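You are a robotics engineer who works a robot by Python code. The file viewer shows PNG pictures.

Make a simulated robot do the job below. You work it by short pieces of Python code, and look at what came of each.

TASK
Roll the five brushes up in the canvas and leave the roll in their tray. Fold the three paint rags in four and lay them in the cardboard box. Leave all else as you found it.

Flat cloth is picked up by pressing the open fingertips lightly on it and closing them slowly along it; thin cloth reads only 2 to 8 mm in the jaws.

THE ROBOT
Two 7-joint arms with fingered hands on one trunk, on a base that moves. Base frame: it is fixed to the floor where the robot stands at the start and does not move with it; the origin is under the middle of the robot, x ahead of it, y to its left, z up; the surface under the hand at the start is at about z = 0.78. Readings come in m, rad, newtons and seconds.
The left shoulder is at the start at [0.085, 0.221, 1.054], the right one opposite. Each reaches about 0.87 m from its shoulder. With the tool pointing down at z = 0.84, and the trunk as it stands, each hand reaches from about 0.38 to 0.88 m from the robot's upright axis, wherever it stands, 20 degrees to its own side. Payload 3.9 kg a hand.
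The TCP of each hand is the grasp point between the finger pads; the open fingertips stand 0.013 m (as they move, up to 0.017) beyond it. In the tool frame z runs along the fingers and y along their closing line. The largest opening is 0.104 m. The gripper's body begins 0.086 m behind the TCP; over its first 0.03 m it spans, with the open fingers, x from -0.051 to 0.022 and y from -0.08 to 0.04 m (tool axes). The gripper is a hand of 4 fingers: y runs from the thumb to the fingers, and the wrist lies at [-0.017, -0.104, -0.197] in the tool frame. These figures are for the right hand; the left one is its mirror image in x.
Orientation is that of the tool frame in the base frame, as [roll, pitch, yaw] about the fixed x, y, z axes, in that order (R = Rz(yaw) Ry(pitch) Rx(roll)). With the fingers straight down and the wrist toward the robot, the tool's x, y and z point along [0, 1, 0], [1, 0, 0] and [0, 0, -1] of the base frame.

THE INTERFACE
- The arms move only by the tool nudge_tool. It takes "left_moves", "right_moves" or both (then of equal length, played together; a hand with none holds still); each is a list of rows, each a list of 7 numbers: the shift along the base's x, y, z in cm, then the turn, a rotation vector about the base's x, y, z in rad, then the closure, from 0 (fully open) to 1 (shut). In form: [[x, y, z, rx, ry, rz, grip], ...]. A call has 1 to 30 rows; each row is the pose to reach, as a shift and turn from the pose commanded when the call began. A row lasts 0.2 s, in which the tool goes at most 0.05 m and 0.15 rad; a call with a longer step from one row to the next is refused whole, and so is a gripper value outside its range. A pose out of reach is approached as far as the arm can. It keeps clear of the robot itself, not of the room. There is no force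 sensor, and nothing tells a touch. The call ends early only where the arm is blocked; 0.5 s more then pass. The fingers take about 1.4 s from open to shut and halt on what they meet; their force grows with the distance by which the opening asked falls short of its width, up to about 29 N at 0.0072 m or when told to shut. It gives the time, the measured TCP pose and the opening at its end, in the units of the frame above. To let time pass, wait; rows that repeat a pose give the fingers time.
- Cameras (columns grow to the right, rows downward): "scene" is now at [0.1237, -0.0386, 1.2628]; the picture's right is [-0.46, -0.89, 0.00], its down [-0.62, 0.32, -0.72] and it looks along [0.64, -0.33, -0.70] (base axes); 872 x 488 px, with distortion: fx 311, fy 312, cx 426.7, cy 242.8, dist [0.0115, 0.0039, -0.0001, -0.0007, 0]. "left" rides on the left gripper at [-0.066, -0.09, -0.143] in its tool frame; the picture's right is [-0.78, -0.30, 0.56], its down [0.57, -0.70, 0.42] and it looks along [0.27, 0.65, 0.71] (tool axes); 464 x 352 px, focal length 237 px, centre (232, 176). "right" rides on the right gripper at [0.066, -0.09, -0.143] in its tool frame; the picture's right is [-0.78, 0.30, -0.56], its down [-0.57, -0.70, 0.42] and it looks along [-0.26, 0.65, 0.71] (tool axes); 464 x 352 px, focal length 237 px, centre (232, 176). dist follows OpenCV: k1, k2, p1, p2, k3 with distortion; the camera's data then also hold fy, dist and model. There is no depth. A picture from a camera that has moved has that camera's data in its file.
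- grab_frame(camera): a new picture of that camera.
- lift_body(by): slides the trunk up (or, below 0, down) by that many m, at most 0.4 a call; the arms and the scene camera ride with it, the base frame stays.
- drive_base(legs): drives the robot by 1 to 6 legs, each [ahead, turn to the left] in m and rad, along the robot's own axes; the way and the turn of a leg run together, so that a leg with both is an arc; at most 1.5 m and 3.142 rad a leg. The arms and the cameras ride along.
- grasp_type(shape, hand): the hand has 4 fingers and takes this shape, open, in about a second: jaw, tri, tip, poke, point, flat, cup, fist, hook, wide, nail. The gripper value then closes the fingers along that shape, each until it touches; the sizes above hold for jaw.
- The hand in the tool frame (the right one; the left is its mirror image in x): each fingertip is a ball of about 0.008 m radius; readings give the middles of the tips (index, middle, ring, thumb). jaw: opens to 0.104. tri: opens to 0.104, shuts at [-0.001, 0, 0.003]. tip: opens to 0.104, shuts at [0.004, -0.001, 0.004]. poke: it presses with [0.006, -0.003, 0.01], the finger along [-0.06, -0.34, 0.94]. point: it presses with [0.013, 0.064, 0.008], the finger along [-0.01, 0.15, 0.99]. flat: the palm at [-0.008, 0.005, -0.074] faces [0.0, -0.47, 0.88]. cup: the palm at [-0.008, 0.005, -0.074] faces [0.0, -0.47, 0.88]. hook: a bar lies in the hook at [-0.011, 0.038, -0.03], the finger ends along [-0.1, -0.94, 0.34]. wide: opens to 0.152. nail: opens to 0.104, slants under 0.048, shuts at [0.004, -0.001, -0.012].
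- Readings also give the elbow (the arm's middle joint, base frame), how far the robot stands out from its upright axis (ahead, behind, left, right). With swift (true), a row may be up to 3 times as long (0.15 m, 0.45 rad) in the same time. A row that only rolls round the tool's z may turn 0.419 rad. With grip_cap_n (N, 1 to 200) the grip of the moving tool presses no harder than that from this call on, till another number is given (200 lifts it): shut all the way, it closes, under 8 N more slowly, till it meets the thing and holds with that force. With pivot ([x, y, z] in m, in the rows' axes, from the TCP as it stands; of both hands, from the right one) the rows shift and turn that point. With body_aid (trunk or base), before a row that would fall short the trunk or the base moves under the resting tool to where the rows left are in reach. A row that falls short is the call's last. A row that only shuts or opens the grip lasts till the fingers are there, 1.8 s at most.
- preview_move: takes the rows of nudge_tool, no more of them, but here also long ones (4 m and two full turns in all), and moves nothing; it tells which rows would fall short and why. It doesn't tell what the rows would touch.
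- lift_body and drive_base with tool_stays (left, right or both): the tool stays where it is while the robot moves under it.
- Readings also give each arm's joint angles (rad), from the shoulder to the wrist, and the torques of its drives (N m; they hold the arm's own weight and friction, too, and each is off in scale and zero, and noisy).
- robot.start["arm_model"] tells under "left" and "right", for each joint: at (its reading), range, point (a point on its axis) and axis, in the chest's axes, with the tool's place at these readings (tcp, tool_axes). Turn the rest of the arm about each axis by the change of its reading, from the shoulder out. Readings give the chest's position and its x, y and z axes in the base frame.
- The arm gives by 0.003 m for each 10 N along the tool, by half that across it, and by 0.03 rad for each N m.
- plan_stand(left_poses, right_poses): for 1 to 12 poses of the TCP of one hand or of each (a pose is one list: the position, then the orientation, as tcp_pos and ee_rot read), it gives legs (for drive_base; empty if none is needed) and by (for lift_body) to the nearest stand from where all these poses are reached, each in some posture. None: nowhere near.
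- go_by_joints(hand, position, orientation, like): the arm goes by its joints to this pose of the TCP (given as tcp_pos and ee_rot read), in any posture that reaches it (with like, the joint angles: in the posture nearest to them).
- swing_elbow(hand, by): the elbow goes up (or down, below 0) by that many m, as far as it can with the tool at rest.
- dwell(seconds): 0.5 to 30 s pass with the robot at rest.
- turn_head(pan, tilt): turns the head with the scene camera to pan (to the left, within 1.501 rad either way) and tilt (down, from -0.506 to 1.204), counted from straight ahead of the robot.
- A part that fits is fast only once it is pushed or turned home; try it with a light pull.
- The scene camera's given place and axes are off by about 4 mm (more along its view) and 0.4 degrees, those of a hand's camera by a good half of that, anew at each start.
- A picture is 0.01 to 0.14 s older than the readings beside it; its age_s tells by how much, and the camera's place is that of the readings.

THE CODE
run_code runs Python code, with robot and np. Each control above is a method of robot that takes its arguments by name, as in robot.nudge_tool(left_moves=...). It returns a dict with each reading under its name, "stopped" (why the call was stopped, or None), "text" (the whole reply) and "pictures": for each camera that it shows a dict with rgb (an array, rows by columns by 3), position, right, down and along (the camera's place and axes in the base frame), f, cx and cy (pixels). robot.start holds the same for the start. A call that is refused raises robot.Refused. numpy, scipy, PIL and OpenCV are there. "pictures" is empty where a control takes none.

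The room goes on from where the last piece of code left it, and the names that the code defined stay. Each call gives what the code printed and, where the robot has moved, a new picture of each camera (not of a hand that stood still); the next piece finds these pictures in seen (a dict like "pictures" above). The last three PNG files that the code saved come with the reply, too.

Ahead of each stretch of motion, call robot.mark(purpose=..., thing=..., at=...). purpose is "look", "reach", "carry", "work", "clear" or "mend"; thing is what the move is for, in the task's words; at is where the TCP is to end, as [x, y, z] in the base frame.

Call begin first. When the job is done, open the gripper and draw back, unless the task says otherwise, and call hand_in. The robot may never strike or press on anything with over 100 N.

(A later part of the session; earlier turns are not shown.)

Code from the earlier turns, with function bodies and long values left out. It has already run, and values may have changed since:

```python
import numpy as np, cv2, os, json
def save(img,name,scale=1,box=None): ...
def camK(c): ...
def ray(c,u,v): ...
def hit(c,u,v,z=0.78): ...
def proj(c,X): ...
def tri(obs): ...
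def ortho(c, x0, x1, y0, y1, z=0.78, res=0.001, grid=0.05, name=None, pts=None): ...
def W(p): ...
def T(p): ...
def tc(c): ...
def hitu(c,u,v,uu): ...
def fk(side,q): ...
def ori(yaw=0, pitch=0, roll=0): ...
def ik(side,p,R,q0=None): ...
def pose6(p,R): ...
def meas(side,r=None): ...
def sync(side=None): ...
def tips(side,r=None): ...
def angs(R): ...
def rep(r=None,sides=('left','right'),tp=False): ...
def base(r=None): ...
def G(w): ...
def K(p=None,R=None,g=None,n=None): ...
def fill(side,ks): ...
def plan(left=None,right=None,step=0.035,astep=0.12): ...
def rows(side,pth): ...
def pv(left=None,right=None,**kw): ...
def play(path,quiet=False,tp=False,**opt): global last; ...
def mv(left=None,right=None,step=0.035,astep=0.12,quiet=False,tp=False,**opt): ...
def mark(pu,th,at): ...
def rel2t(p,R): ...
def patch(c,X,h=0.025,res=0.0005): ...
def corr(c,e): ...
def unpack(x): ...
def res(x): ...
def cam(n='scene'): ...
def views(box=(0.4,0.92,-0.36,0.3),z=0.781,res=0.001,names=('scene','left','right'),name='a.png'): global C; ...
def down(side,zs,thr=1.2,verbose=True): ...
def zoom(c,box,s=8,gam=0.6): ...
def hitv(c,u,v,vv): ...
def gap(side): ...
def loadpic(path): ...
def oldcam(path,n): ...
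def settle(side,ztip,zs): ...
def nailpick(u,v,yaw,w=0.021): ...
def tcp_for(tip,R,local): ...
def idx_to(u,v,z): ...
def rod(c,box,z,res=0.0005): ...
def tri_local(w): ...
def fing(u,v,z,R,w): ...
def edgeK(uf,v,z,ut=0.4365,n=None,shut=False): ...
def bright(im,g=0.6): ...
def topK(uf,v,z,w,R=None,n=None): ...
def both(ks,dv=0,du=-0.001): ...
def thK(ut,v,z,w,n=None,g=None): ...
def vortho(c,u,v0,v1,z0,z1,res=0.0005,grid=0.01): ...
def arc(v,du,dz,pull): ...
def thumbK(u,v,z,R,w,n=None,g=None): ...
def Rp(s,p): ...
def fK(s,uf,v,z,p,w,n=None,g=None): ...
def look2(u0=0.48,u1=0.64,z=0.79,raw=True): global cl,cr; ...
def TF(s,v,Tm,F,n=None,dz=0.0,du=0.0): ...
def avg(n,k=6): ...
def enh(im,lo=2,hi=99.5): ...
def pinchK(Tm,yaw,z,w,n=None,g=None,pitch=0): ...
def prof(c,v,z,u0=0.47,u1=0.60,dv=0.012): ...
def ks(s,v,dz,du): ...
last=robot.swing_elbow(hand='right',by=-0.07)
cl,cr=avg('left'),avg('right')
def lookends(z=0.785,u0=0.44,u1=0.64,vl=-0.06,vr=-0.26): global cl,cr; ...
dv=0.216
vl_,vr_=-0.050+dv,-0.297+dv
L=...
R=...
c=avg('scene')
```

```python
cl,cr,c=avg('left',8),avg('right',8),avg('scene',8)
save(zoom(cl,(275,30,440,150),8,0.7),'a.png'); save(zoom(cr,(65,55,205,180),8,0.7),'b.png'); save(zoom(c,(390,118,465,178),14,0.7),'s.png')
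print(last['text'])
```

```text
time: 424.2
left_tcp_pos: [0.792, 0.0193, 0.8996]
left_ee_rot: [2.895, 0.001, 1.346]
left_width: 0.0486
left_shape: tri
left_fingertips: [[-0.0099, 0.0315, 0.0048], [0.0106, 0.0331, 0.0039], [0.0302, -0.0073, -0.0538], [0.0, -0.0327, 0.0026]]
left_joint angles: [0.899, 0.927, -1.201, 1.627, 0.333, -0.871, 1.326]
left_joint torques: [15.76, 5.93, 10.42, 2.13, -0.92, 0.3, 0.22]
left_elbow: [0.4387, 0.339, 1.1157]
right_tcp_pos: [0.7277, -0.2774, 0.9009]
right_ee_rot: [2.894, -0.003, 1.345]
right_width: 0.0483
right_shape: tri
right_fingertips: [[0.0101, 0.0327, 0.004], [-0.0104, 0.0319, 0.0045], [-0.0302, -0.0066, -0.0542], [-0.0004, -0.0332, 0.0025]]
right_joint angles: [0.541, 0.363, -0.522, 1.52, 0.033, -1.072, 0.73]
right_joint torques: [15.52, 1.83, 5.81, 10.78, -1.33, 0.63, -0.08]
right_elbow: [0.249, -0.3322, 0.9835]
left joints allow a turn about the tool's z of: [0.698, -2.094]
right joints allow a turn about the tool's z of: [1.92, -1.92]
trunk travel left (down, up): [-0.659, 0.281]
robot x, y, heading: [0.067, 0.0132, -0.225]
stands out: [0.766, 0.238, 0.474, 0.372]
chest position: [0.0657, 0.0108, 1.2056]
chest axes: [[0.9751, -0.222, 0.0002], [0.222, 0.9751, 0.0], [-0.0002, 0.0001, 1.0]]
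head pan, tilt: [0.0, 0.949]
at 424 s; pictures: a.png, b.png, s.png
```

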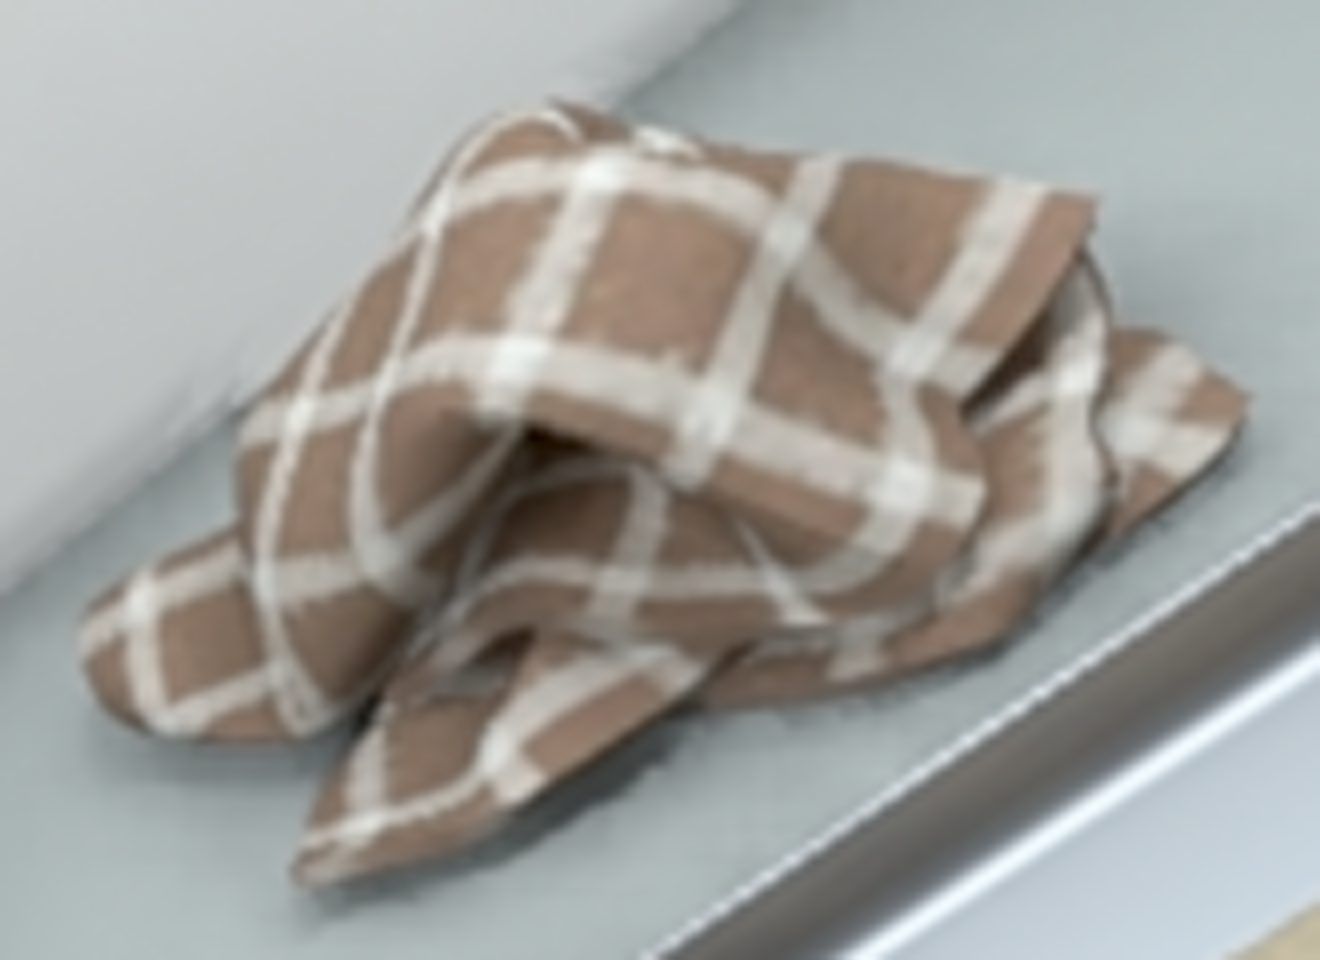

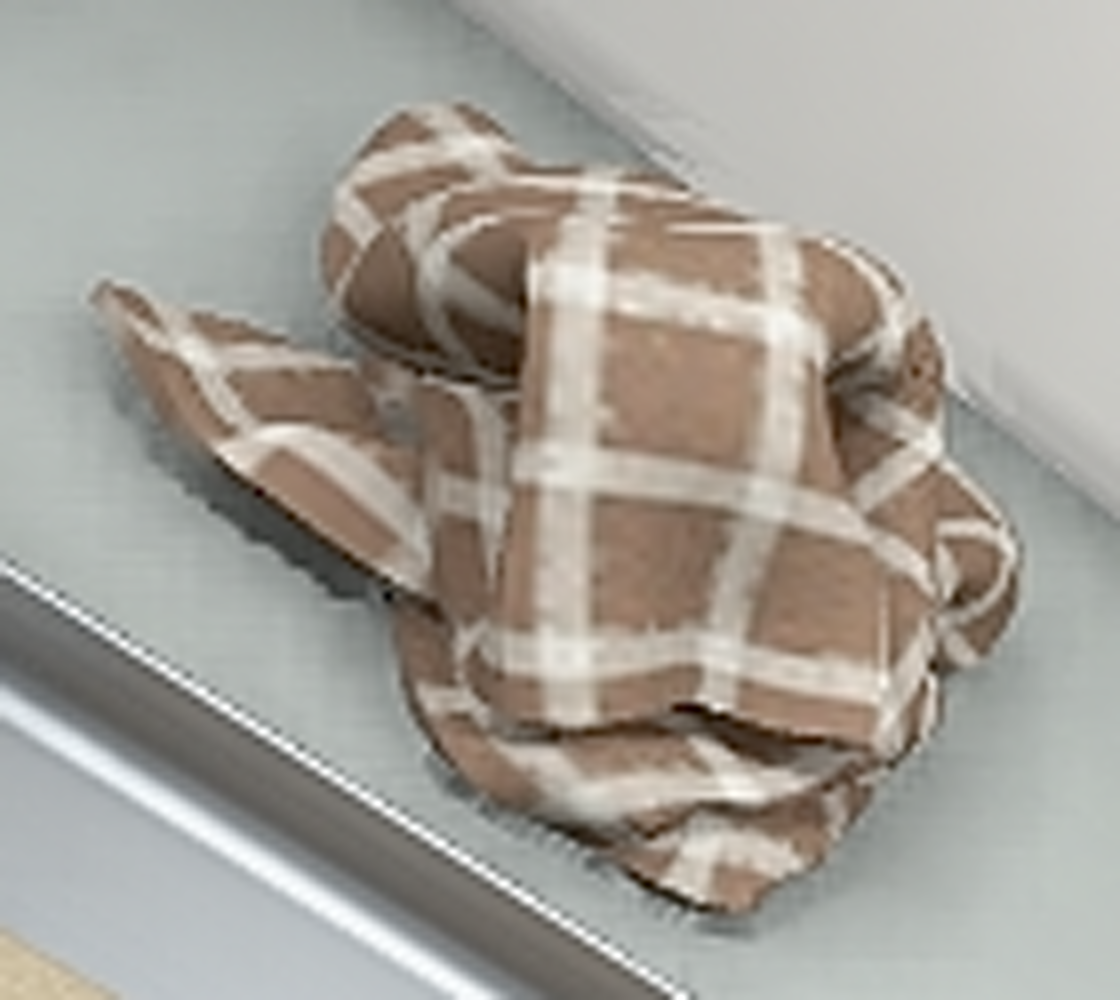

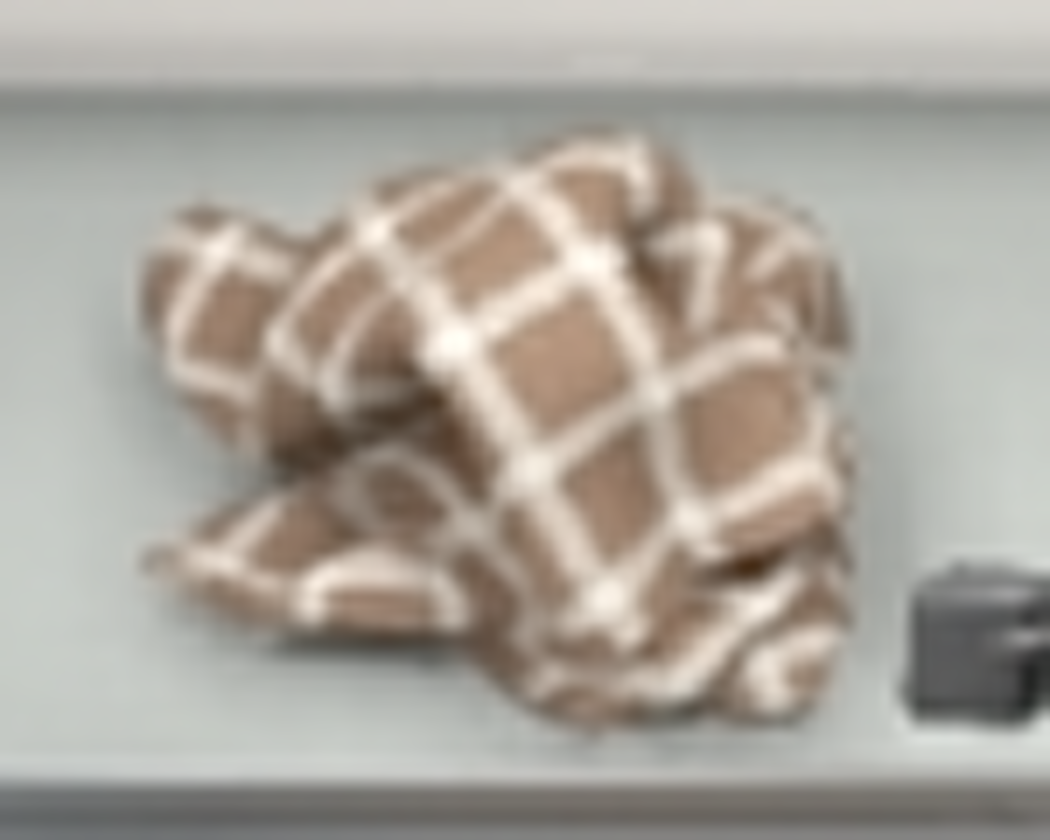

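```python
def zl(x,y): return (cl,275+(x+.5)/8-.5,30+(y+.5)/8-.5)
def zr(x,y): return (cr,65+(x+.5)/8-.5,55+(y+.5)/8-.5)
def zs(x,y): return (c,390+(x+.5)/14-.5,118+(y+.5)/14-.5)
P={'A':[zl(300,878),zr(92,290),zs(145,562)],
 'A1':[zl(365,830),zr(192,352),zs(222,558)],
 'A2':[zl(497,760),zr(250,440),zs(308,585)],
 'Aedge2':[zl(525,803),zr(235,472),zs(312,628)],
 'Aedge3':[zl(690,690),zr(415,595),zs(452,628)],
 'B':[zl(1250,402),zr(745,910)],
 'B1':[zl(1135,430),zr(708,842),zs(765,668)],
 'top1':[zl(520,360),zr(578,280),zs(447,347)],
 'top2':[zl(605,175),zr(790,328),zs(592,260)],
 'top3':[zl(710,420),zr(562,468),zs(527,470)],
 'top4':[zl(893,490),zr(560,660),zs(607,595)],
 'top5':[zl(912,355),zr(727,660),zs(692,520)],
 'tip':[zl(1100,197),zr(880,750),zs(835,505)]}
X={}
for k,o in P.items():
    X[k],e=tri(o);print(k,X[k].round(4),np.round(e,4))
for a,b in(('A1','A2'),('top1','top2'),('top1','top3'),('top3','top4'),('top4','top5'),('Aedge2','Aedge3')): print(a,b,np.linalg.norm(X[a]-X[b]).round(4))
```

```text
A [0.9347 0.1004 0.7916] [0.001 0.001 0.002]
A1 [0.9409 0.0853 0.7877] [0.0014 0.0007 0.0021]
A2 [0.9227 0.0649 0.7957] [0.0004 0.0022 0.002 ]
Aedge2 [0.9207 0.0646 0.7874] [0.0007 0.0002 0.0009]
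Aedge3 [0.9247 0.0334 0.784 ] [0.0011 0.0011 0.002 ]
B [ 0.902  -0.0441  0.7861] [0.0001 0.0001]
B1 [ 0.9076 -0.0318  0.7894] [0.0001 0.0005 0.0006]
top1 [0.9305 0.0342 0.8513] [0.0009 0.0007 0.0015]
top2 [0.9494 0.0059 0.8578] [0.0009 0.0001 0.001 ]
top3 [0.9151 0.0189 0.8321] [0.0006 0.001  0.0015]
top4 [0.9054 0.0028 0.8082] [0.0001 0.0017 0.0016]
top5 [ 0.9274 -0.0161  0.8107] [0.0003 0.001  0.0012]
tip [ 0.9262 -0.0459  0.8152] [0.0003 0.0013 0.0016]
A1 A2 0.0285
top1 top2 0.0346
top1 top3 0.029
top3 top4 0.0304
top4 top5 0.0291
Aedge2 Aedge3 0.0317
at 424 s; pictures: none, as the robot has not moved
```

```python
mark('reach','brown rag',[0.938,0.078,0.79])
last=robot.drive_base(legs=[[0.125,0.0]]); sync(); print(last['stopped'],base()); rep()
L=[K([0.925,0.13,0.875],ori(0,6),G(0.048)),K([0.937,0.085,0.84],ori(0,3),G(0.045))]
o=pv(L+[K([0.938,0.078,0.789],ori(0,2))])
if 'every row' in o['text']: mv(L,tp=True)
cl,cr,c=avg('left',4),avg('right',4),avg('scene',4)
save(bright(cl['rgb']),'b.png',2.5)
a=ortho(cl,0.86,1.02,0.0,0.16,0.787,0.0003,0.02,pts=list(tips('left')[[0,1,3]]))
b=ortho(cr,0.86,1.02,0.0,0.16,0.787,0.0003,0.02,pts=list(tips('left')[[0,1,3]]))
save(np.hstack([bright(a),bright(b)]),'a.png',1.4)
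```

```text
None [0.1888 0.0214 0.0014]
left tcp [0.8957 0.1944 0.8985] err mm [0. 0. 0.] ypr [-0.1 14.1 -0.1] w 0.0486 elbow [0.48 0.43 1.12]
right tcp [ 0.8981 -0.1091  0.8987] err mm [0. 0. 0.] ypr [-0.2 14.2  0.2] w 0.0486 elbow [ 0.44 -0.27  0.98]
every row is in reach
left fingertips at the last pose, as now bent (base frame): [[0.959, -0.148, 0.787], [0.965, -0.127, 0.787], [0.928, -0.1, 0.843], [0.897, -0.123, 0.785]]
left tcp [0.934  0.084  0.8402] err mm [-3.  -1.   0.2] ypr [ 0.   3.1 -0.1] w 0.0451 elbow [0.54 0.3  1.1 ]
   tips [[0.9639, 0.0741, 0.8379], [0.9633, 0.0939, 0.8377], [0.9238, 0.1143, 0.8935], [0.9032, 0.0842, 0.8359]] 
   q [1.098, 0.456, -1.302, 1.072, 0.609, -0.88, 1.162] tau [17.32, 4.83, 8.71, 2.03, -1.04, 0.5, 0.38]
at 427 s; pictures: scene, right, left, b.png, a.png
```

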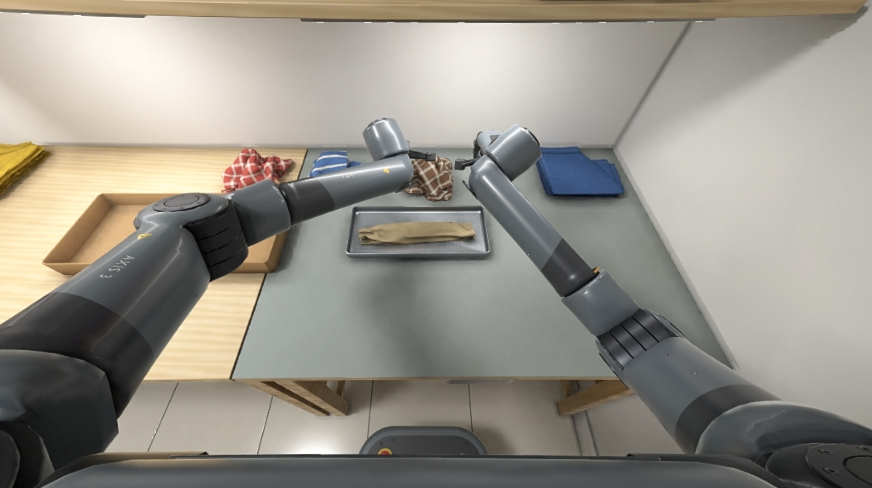

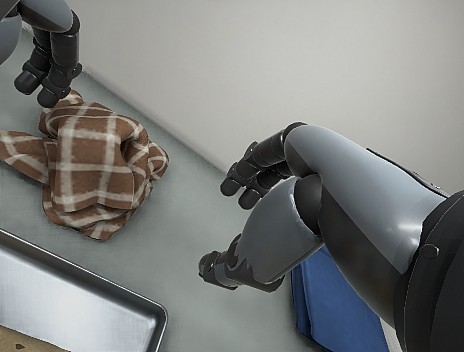

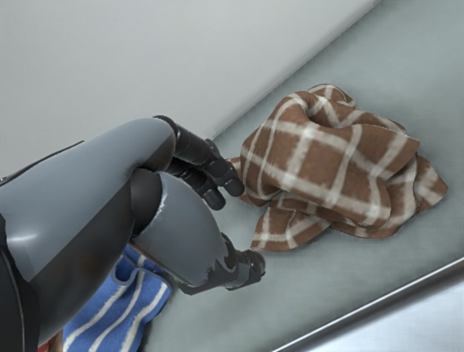

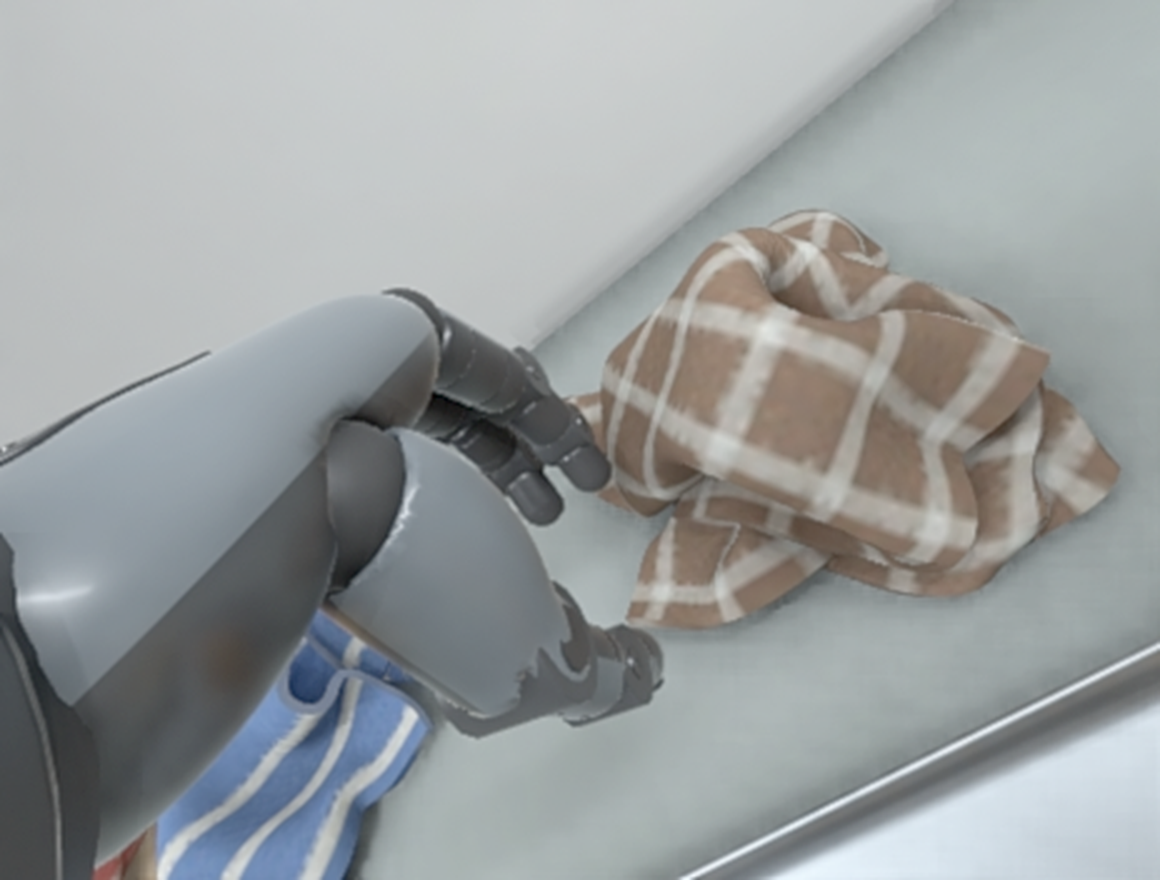

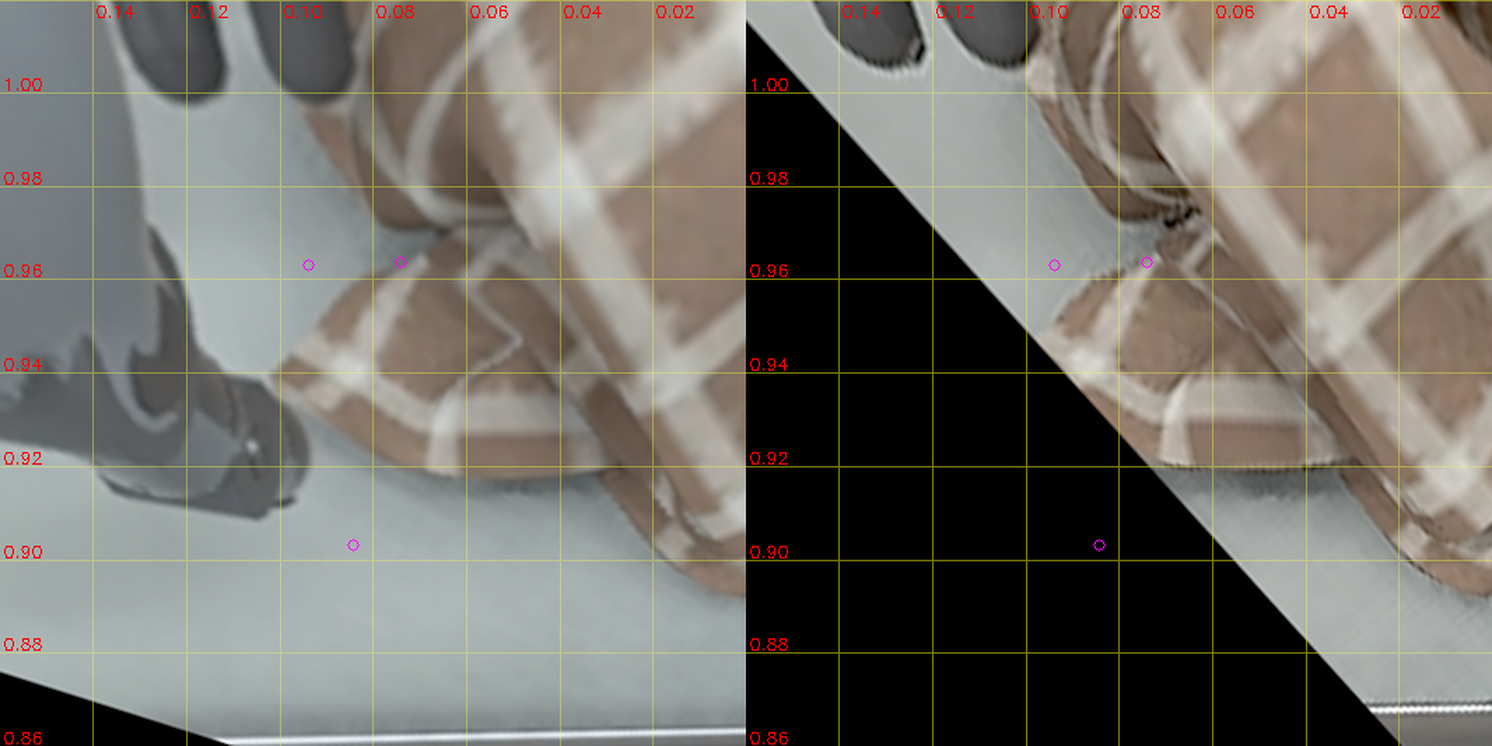

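```python
Rg=ori(15,1)
mv([K([0.936,0.080,0.81],Rg,G(0.040),2),K([0.936,0.077,0.7895],Rg,G(0.040),3),K([0.937,0.077,0.7895],Rg,1.0,10),K(n=1)],tp=True)
mark('carry','brown rag',[0.60,0.10,1.20])
mv([K([0.93,0.09,0.82],Rg,1.0,3),K([0.90,0.13,0.89],ori(10,12),1.0,4)],tp=True);print(gap('left'))
cl,cr,c=avg('left',3),avg('right',3),avg('scene',3)
save(np.hstack([bright(cl['rgb']),bright(cr['rgb'])]),'b.png',1.7)
```

```text
left tcp [0.9365 0.0782 0.7971] err mm [-0.5  1.2  7.6] ypr [15.   1.8 -0.3] w 0.0027 elbow [0.53 0.23 1.08]
   tips [[0.954, 0.0739, 0.7919], [0.9334, 0.0885, 0.7974], [0.9214, 0.1059, 0.8614], [0.939, 0.0766, 0.7985]] 
   q [1.098, 0.225, -1.318, 0.742, 0.552, -0.929, 1.368] tau [9.86, 0.63, 3.21, 2.41, 0.96, -0.06, 0.05]
left tcp [0.8983 0.1311 0.8906] err mm [-1.7  1.1  0.6] ypr [10.1 11.8  0.1] w 0.0 elbow [0.51 0.37 1.1 ]
   tips [[0.9161, 0.1258, 0.8881], [0.8897, 0.1415, 0.8907], [0.8747, 0.1575, 0.9529], [0.9023, 0.131, 0.8924]] 
   q [0.99, 0.696, -1.246, 1.497, 0.321, -1.121, 1.475] tau [16.23, 4.62, 9.64, 2.17, -1.17, 0.01, 0.21]
[-0.0044 -0.0267 -0.0256]
at 434 s; pictures: scene, left, b.png
```

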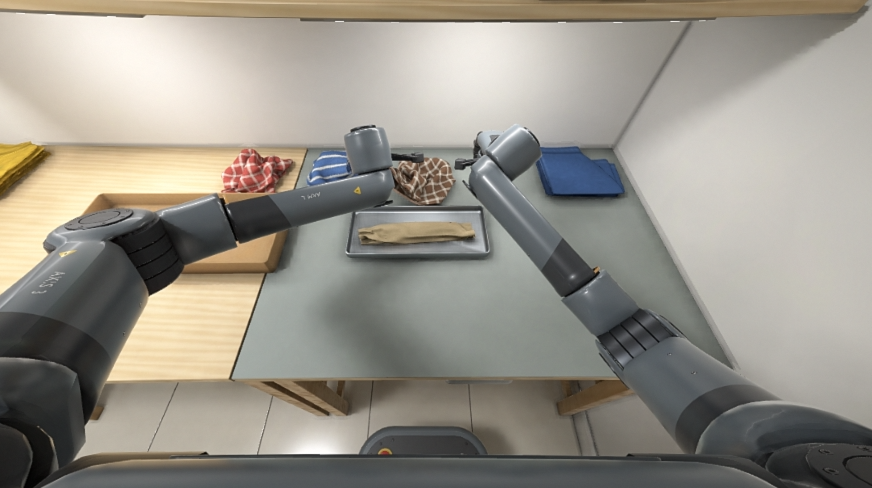

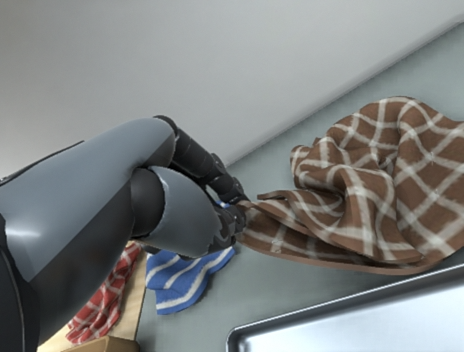

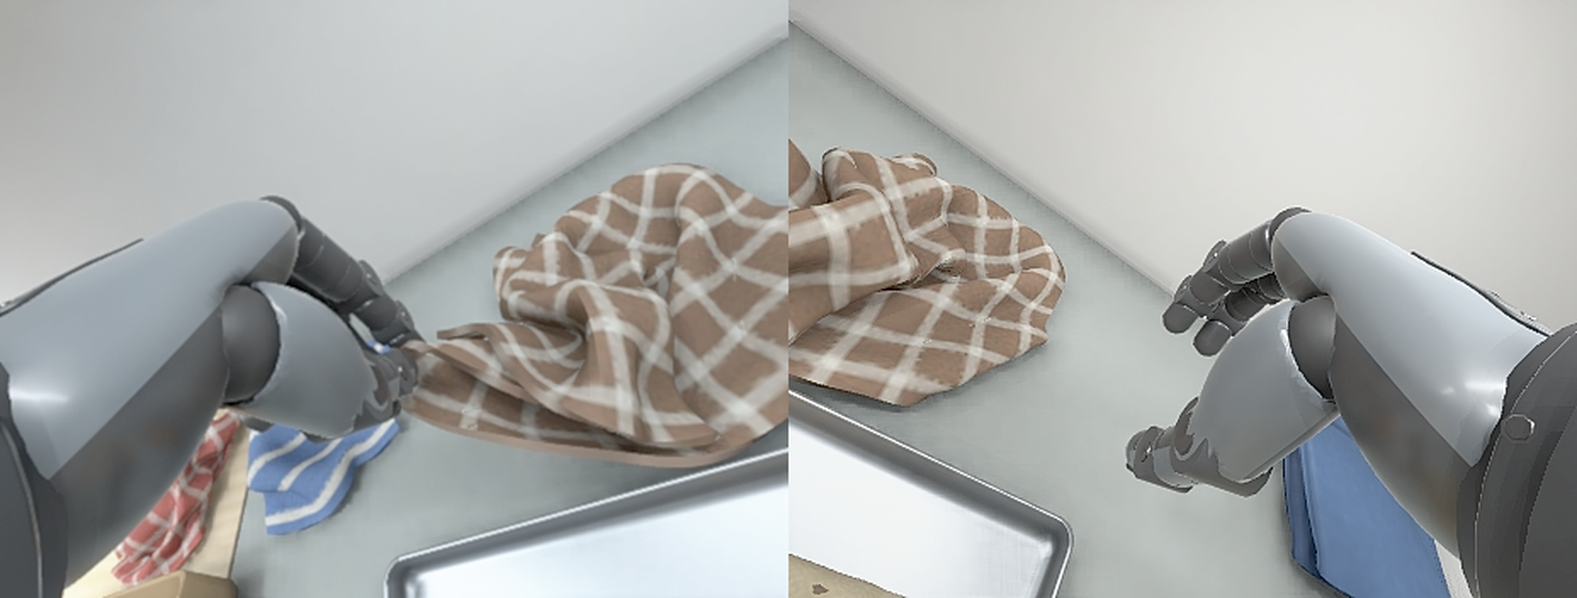

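```python
cl,cr,c=avg('left',5),avg('right',5),avg('scene',5)
a=ortho(cr,0.86,1.06,-0.12,0.08,0.783,0.0003,0.02)
b=ortho(c,0.86,1.06,-0.12,0.08,0.783,0.0003,0.02)
save(np.hstack([bright(a),bright(b)]),'a.png',1.15)
save(zoom(cl,(225,80,464,290),5,0.65),'b.png');save(zoom(c,(380,145,470,215),12,0.7),'s.png')
```

```text
at 434 s; pictures: a.png, b.png, s.png
```

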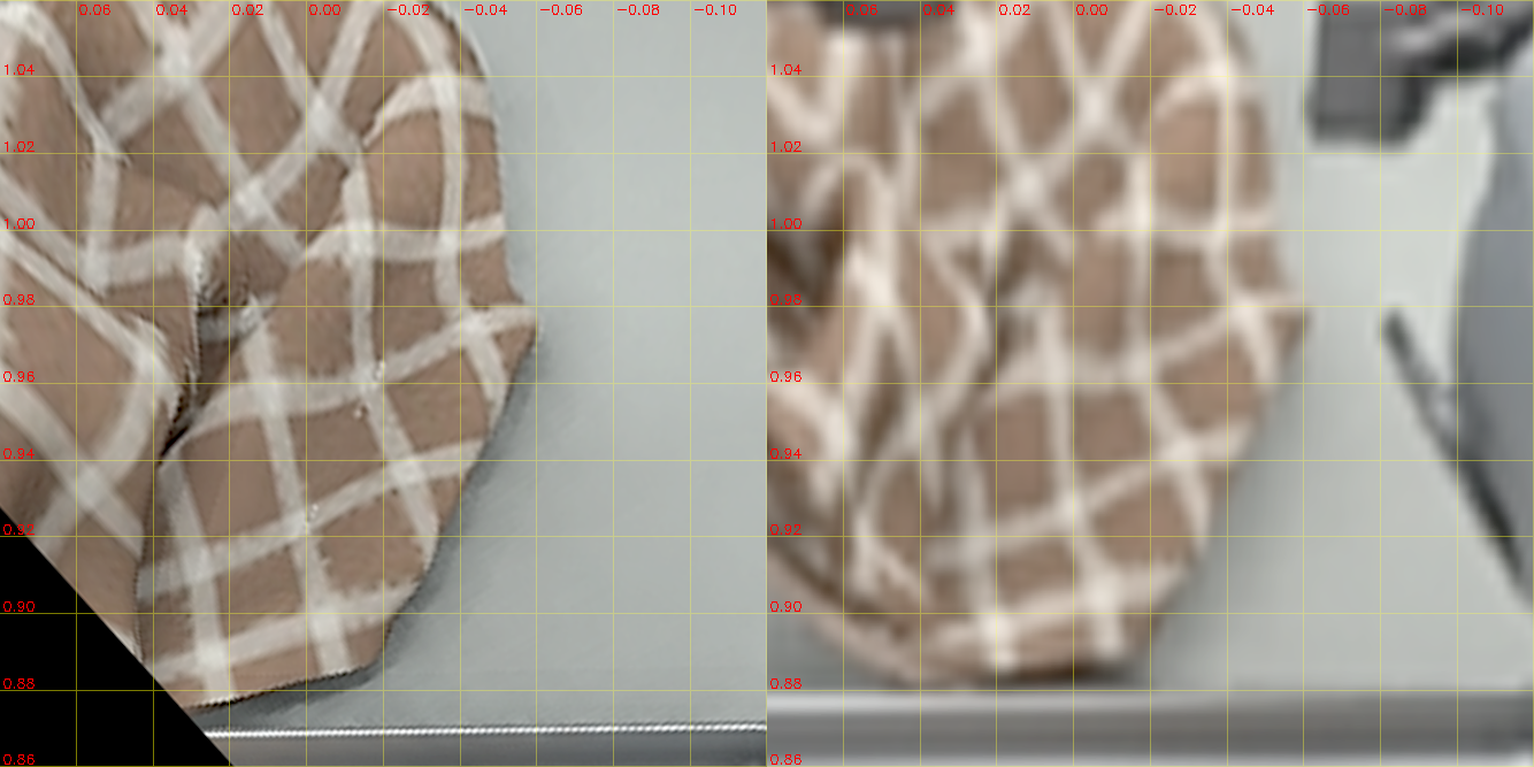

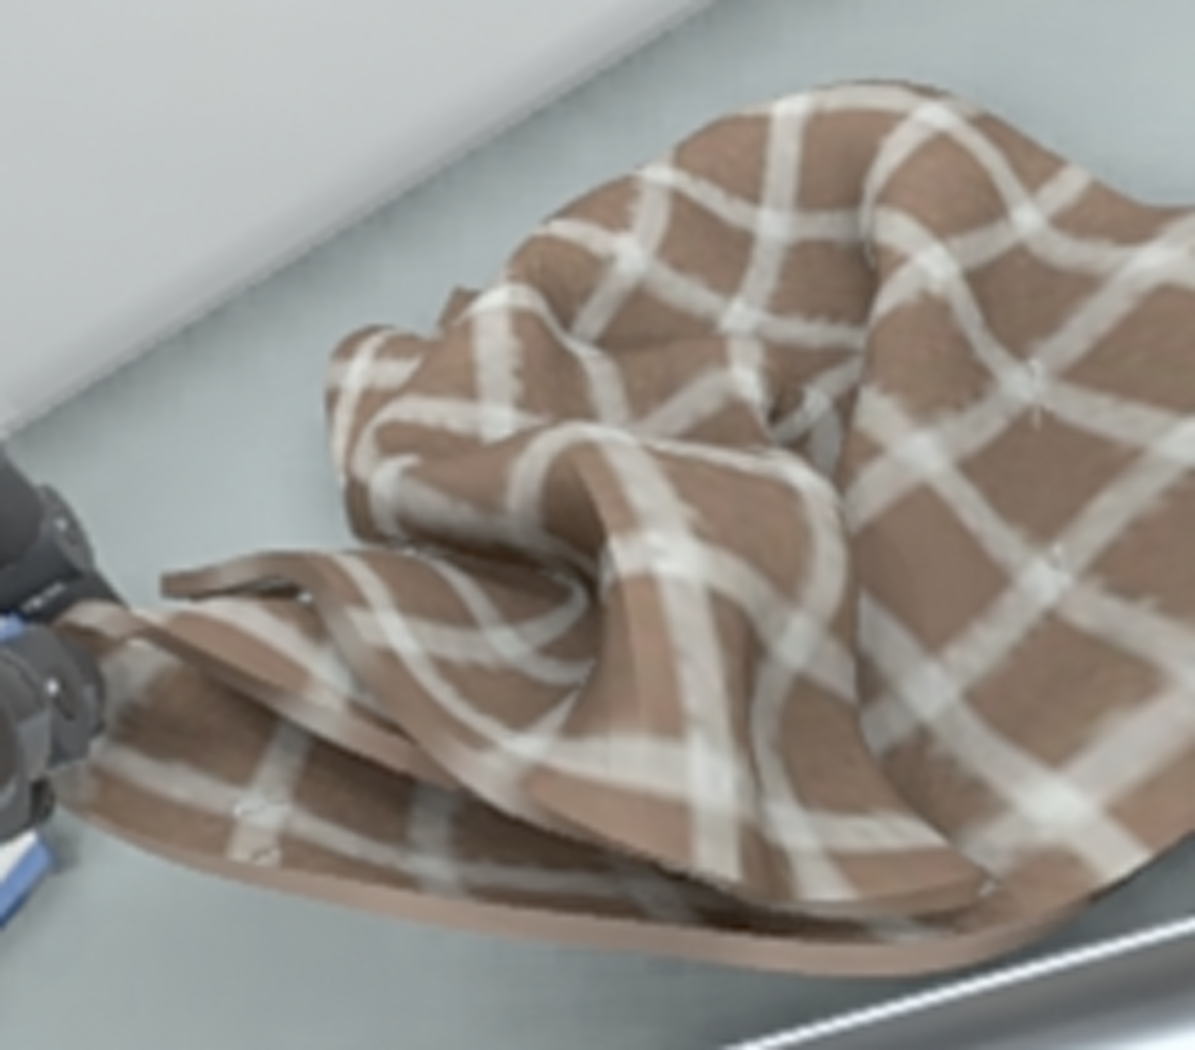

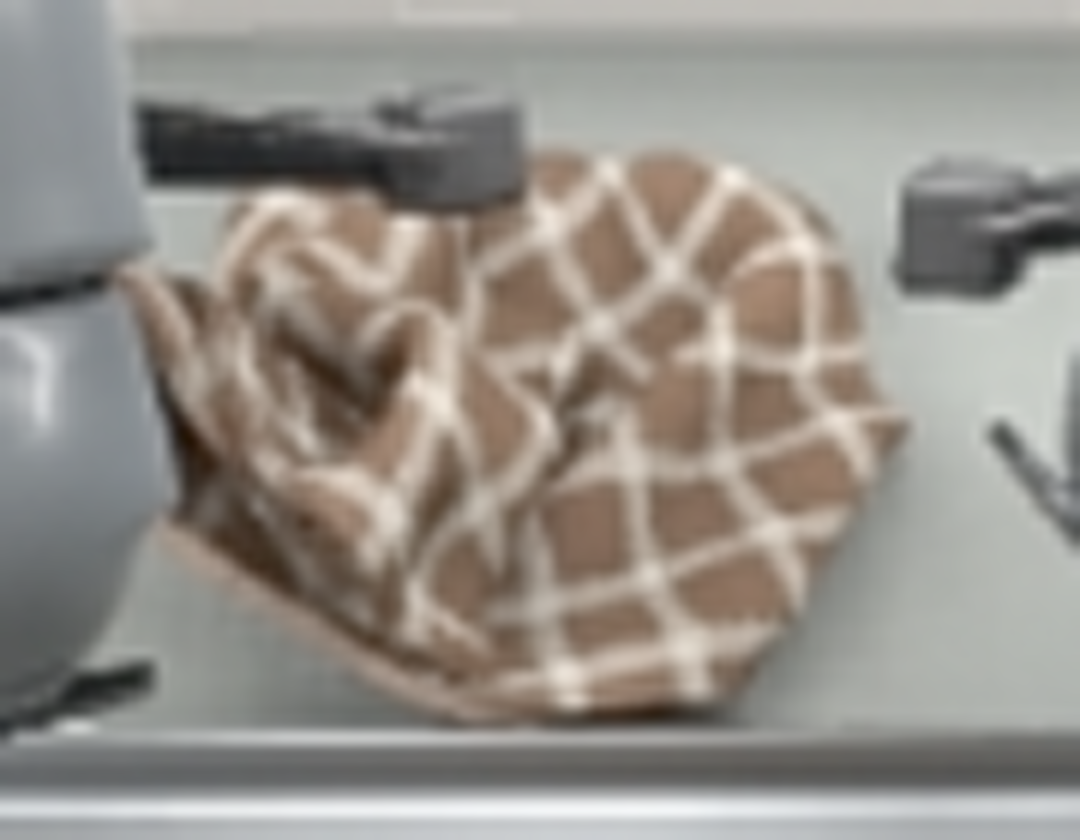

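```python
L=[K([0.875,0.11,0.98],ori(5,32),1.0,4),K([0.845,0.10,1.10],ori(-5,48),1.0,5),K([0.80,0.10,1.20],ori(-15,55),1.0,4),K([0.765,0.10,1.245],ori(-20,55),1.0,2)]
R=[K([0.86,-0.135,0.93],ori(0,14,18),G(0.05),4),K([0.81,-0.15,0.96],ori(0,12,45),G(0.05),5),K([0.775,-0.13,0.97],ori(0,8,65),G(0.05),4),K([0.765,-0.12,0.97],ori(0,5,75),G(0.05),2)]
o=pv(L,R)
if 'every row' in o['text']:
    mv(L,R); print(gap('left'))
    last=robot.drive_base(legs=[[-0.125,0.0]]); sync(); print(last['stopped'],base()); rep()
cl,cr,c=avg('left',3),avg('right',3),avg('scene',3)
save(np.hstack([bright(cl['rgb']),bright(cr['rgb'])]),'b.png',1.7); save(zoom(c,(280,20,560,260),4,0.7),'s.png')
```

```text
every row is in reach
left fingertips at the last pose, as now bent (base frame): [[0.773, -0.085, 1.254], [0.768, -0.059, 1.242], [0.736, -0.016, 1.278], [0.767, -0.073, 1.249]]
right fingertips at the last pose, as now bent (base frame): [[0.749, -0.29, 0.981], [0.748, -0.296, 0.961], [0.693, -0.342, 0.956], [0.686, -0.274, 0.97]]
left tcp [0.7625 0.1002 1.2468] err mm [-2.5  0.2  1.8] ypr [-20.   55.    0.1] w 0.0 elbow [0.41 0.5  1.22]
right tcp [ 0.7633 -0.1219  0.9723] err mm [-1.7 -1.9  2.3] ypr [ 1.3  6.1 75.2] w 0.0486 elbow [ 0.3  -0.29  0.93]
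[-0.0062 -0.0269 -0.0256]
None [0.0629 0.0271 0.0044]
left tcp [0.6426 0.1024 1.2431] err mm [0. 0. 0.] ypr [-19.6  54.8   0.1] w 0.0 elbow [0.29 0.5  1.23]
right tcp [ 0.6422 -0.12    0.9702] err mm [0. 0. 0.] ypr [ 0.3  5.1 75. ] w 0.0486 elbow [ 0.17 -0.29  0.93]
at 439 s; pictures: scene, right, left, b.png, s.png
```

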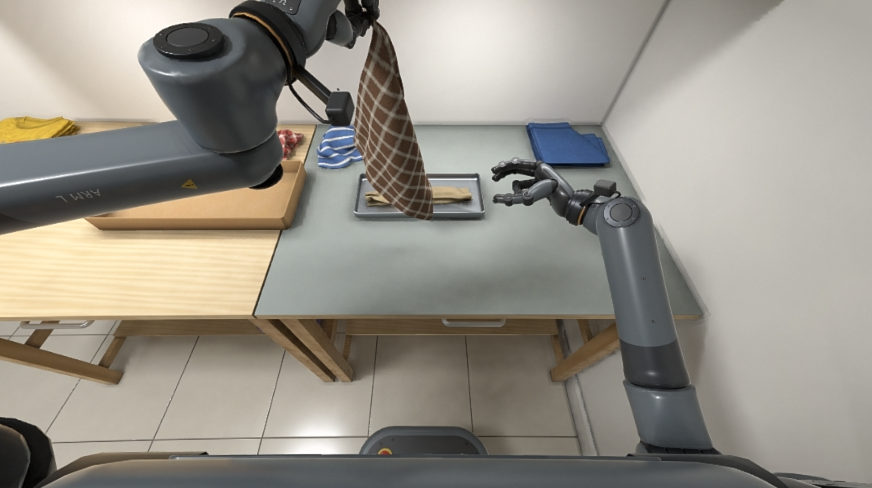

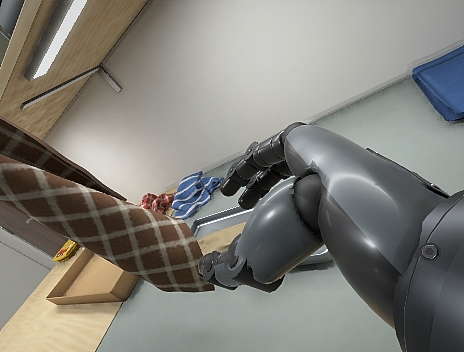

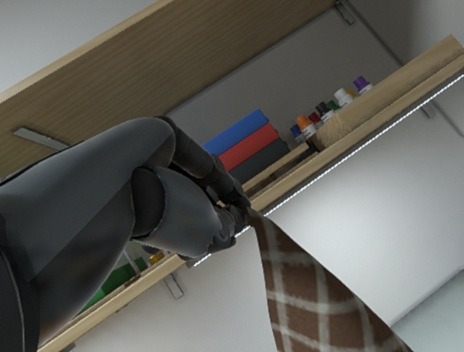

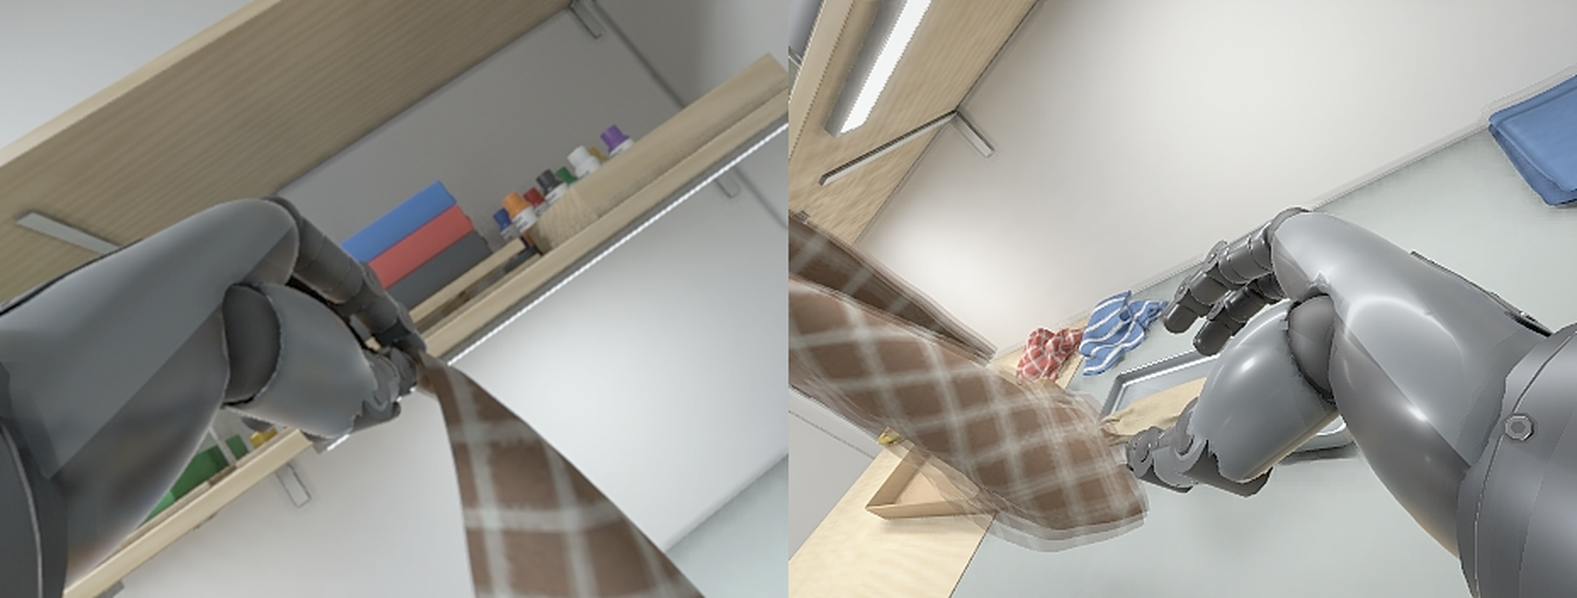

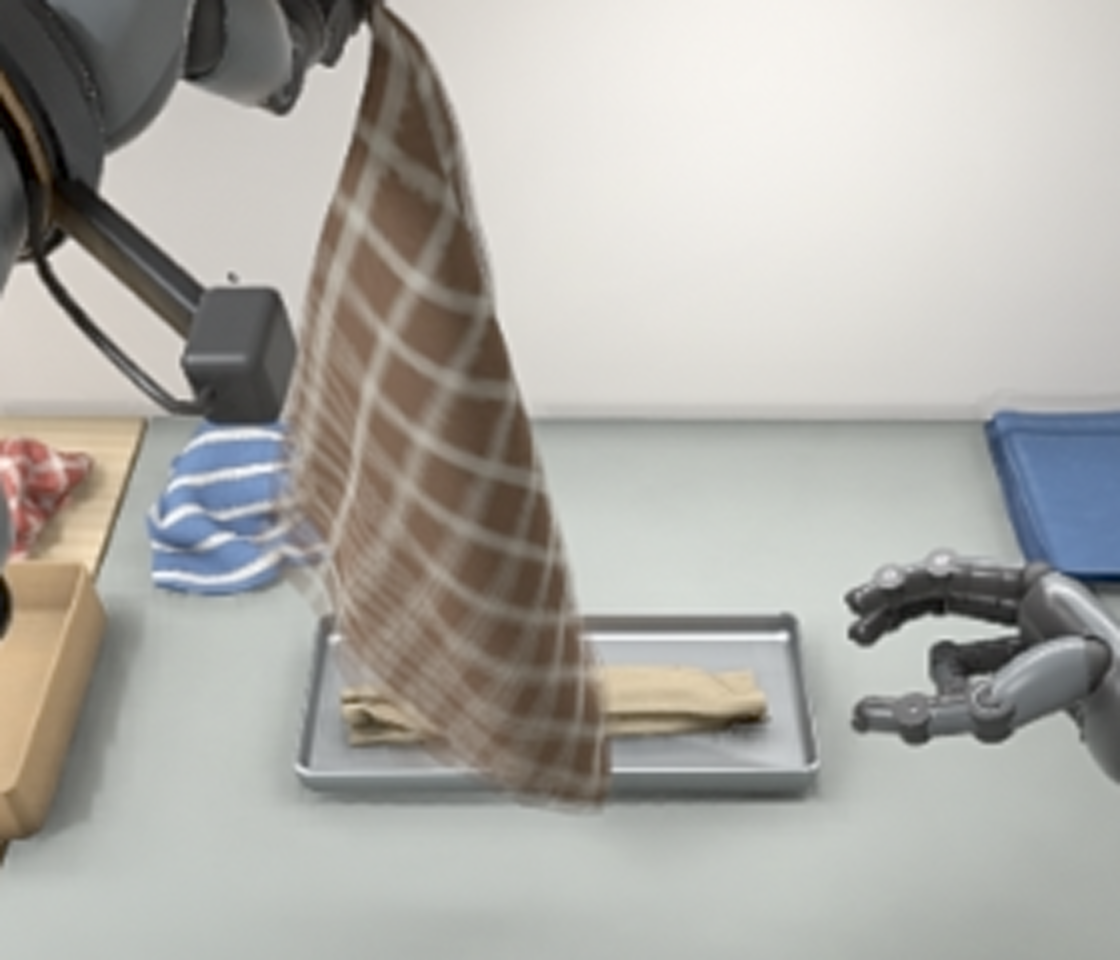

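```python
cr,c=avg('right',2),avg('scene',2)
save(zoom(cr,(0,100,260,310),5,0.6),'b.png'); save(zoom(c,(330,10,470,240),5,0.6),'s.png')
print(c['position'],cr['position'])
```

```text
[0.1883 0.0224 1.4058] [ 0.5348 -0.2355  1.0724]
at 442 s; pictures: b.png, s.png
```

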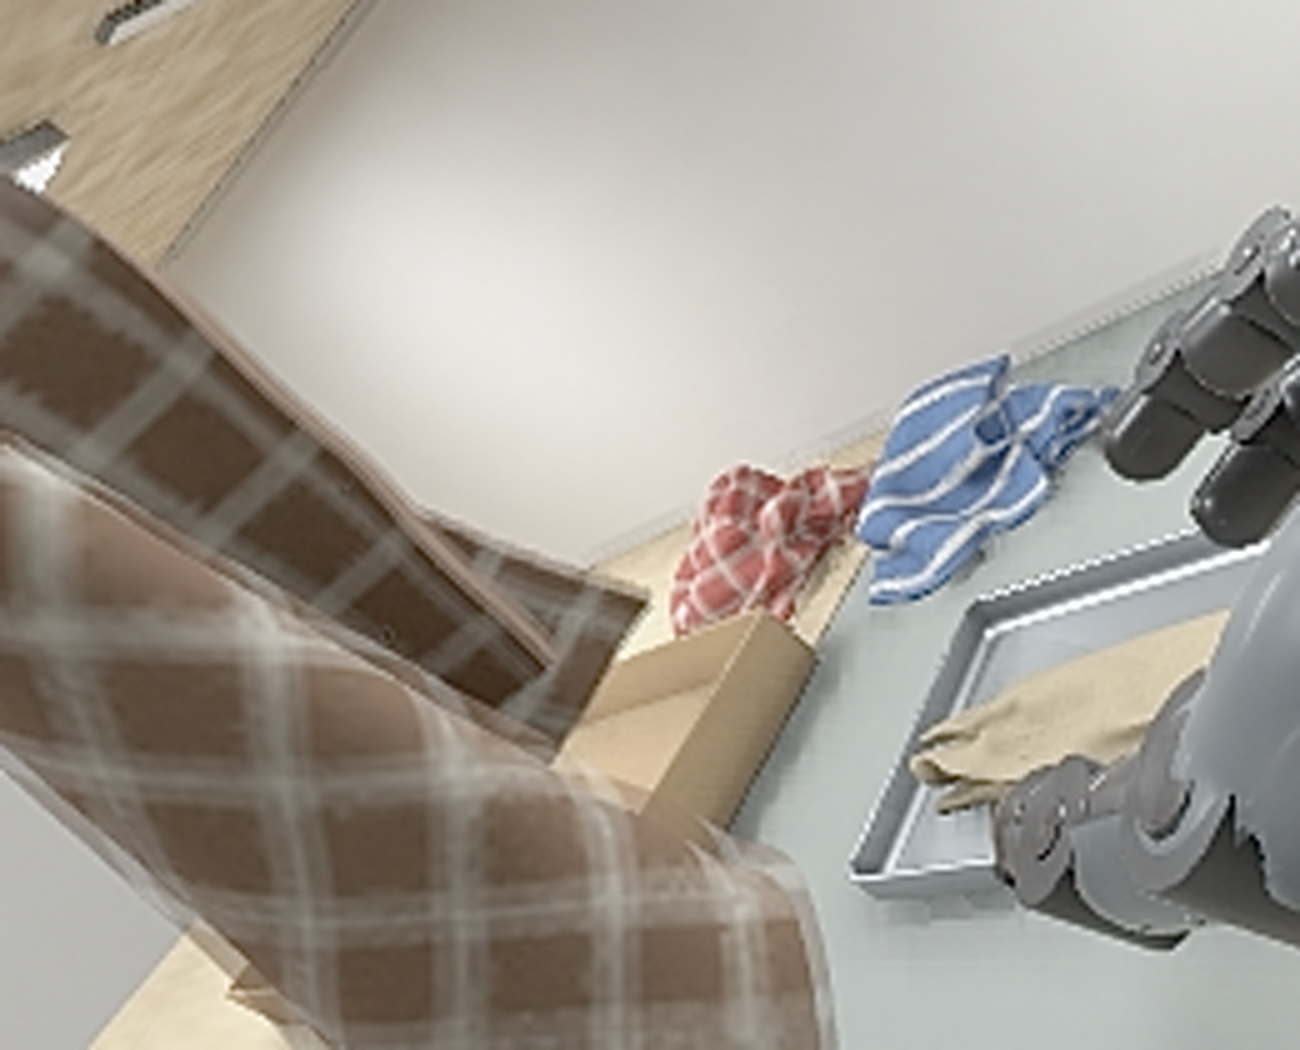

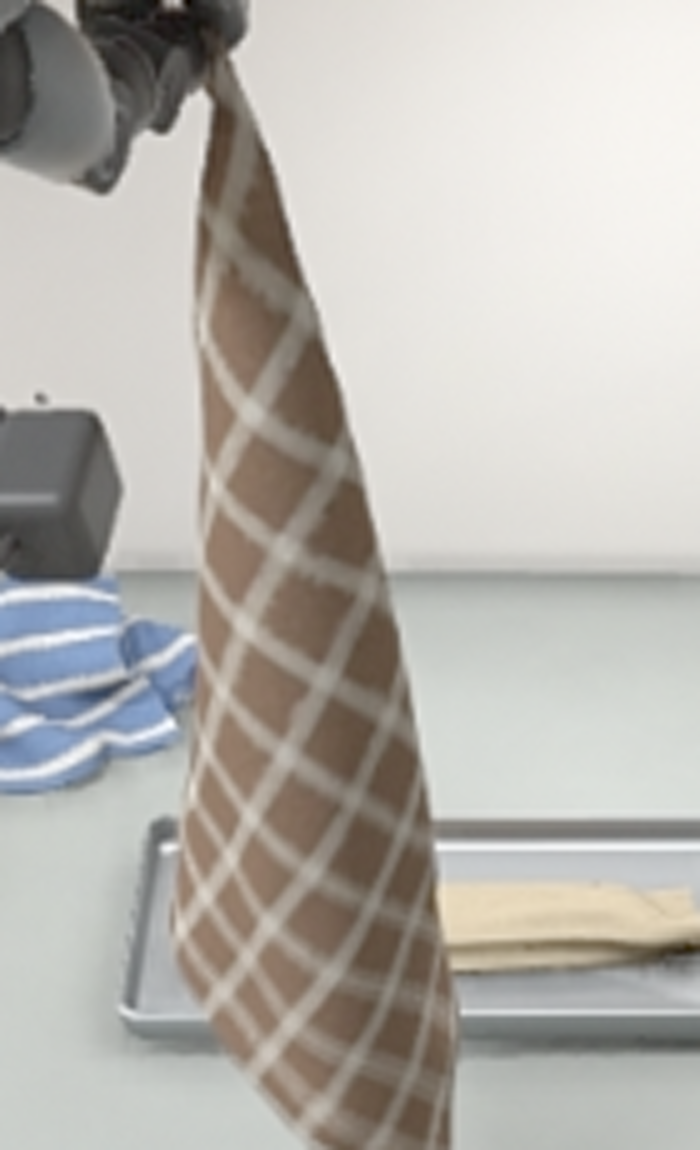

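```python
ims=[]
for i in range(4):
    last=robot.dwell(seconds=1.3)
    cr,c=cam('right'),cam('scene')
    ims.append(np.vstack([cv2.resize(zoom(c,(320,10,480,260),2,0.6),(320,500)),cv2.resize(zoom(cr,(0,80,260,340),2,0.6),(320,320))]))
save(np.hstack(ims),'a.png',1.2)
save(zoom(cr,(0,80,280,340),4,0.6),'b.png'); save(zoom(c,(320,10,480,260),4,0.6),'s.png')
```

```text
at 450 s; pictures: scene, a.png, b.png, s.png
```

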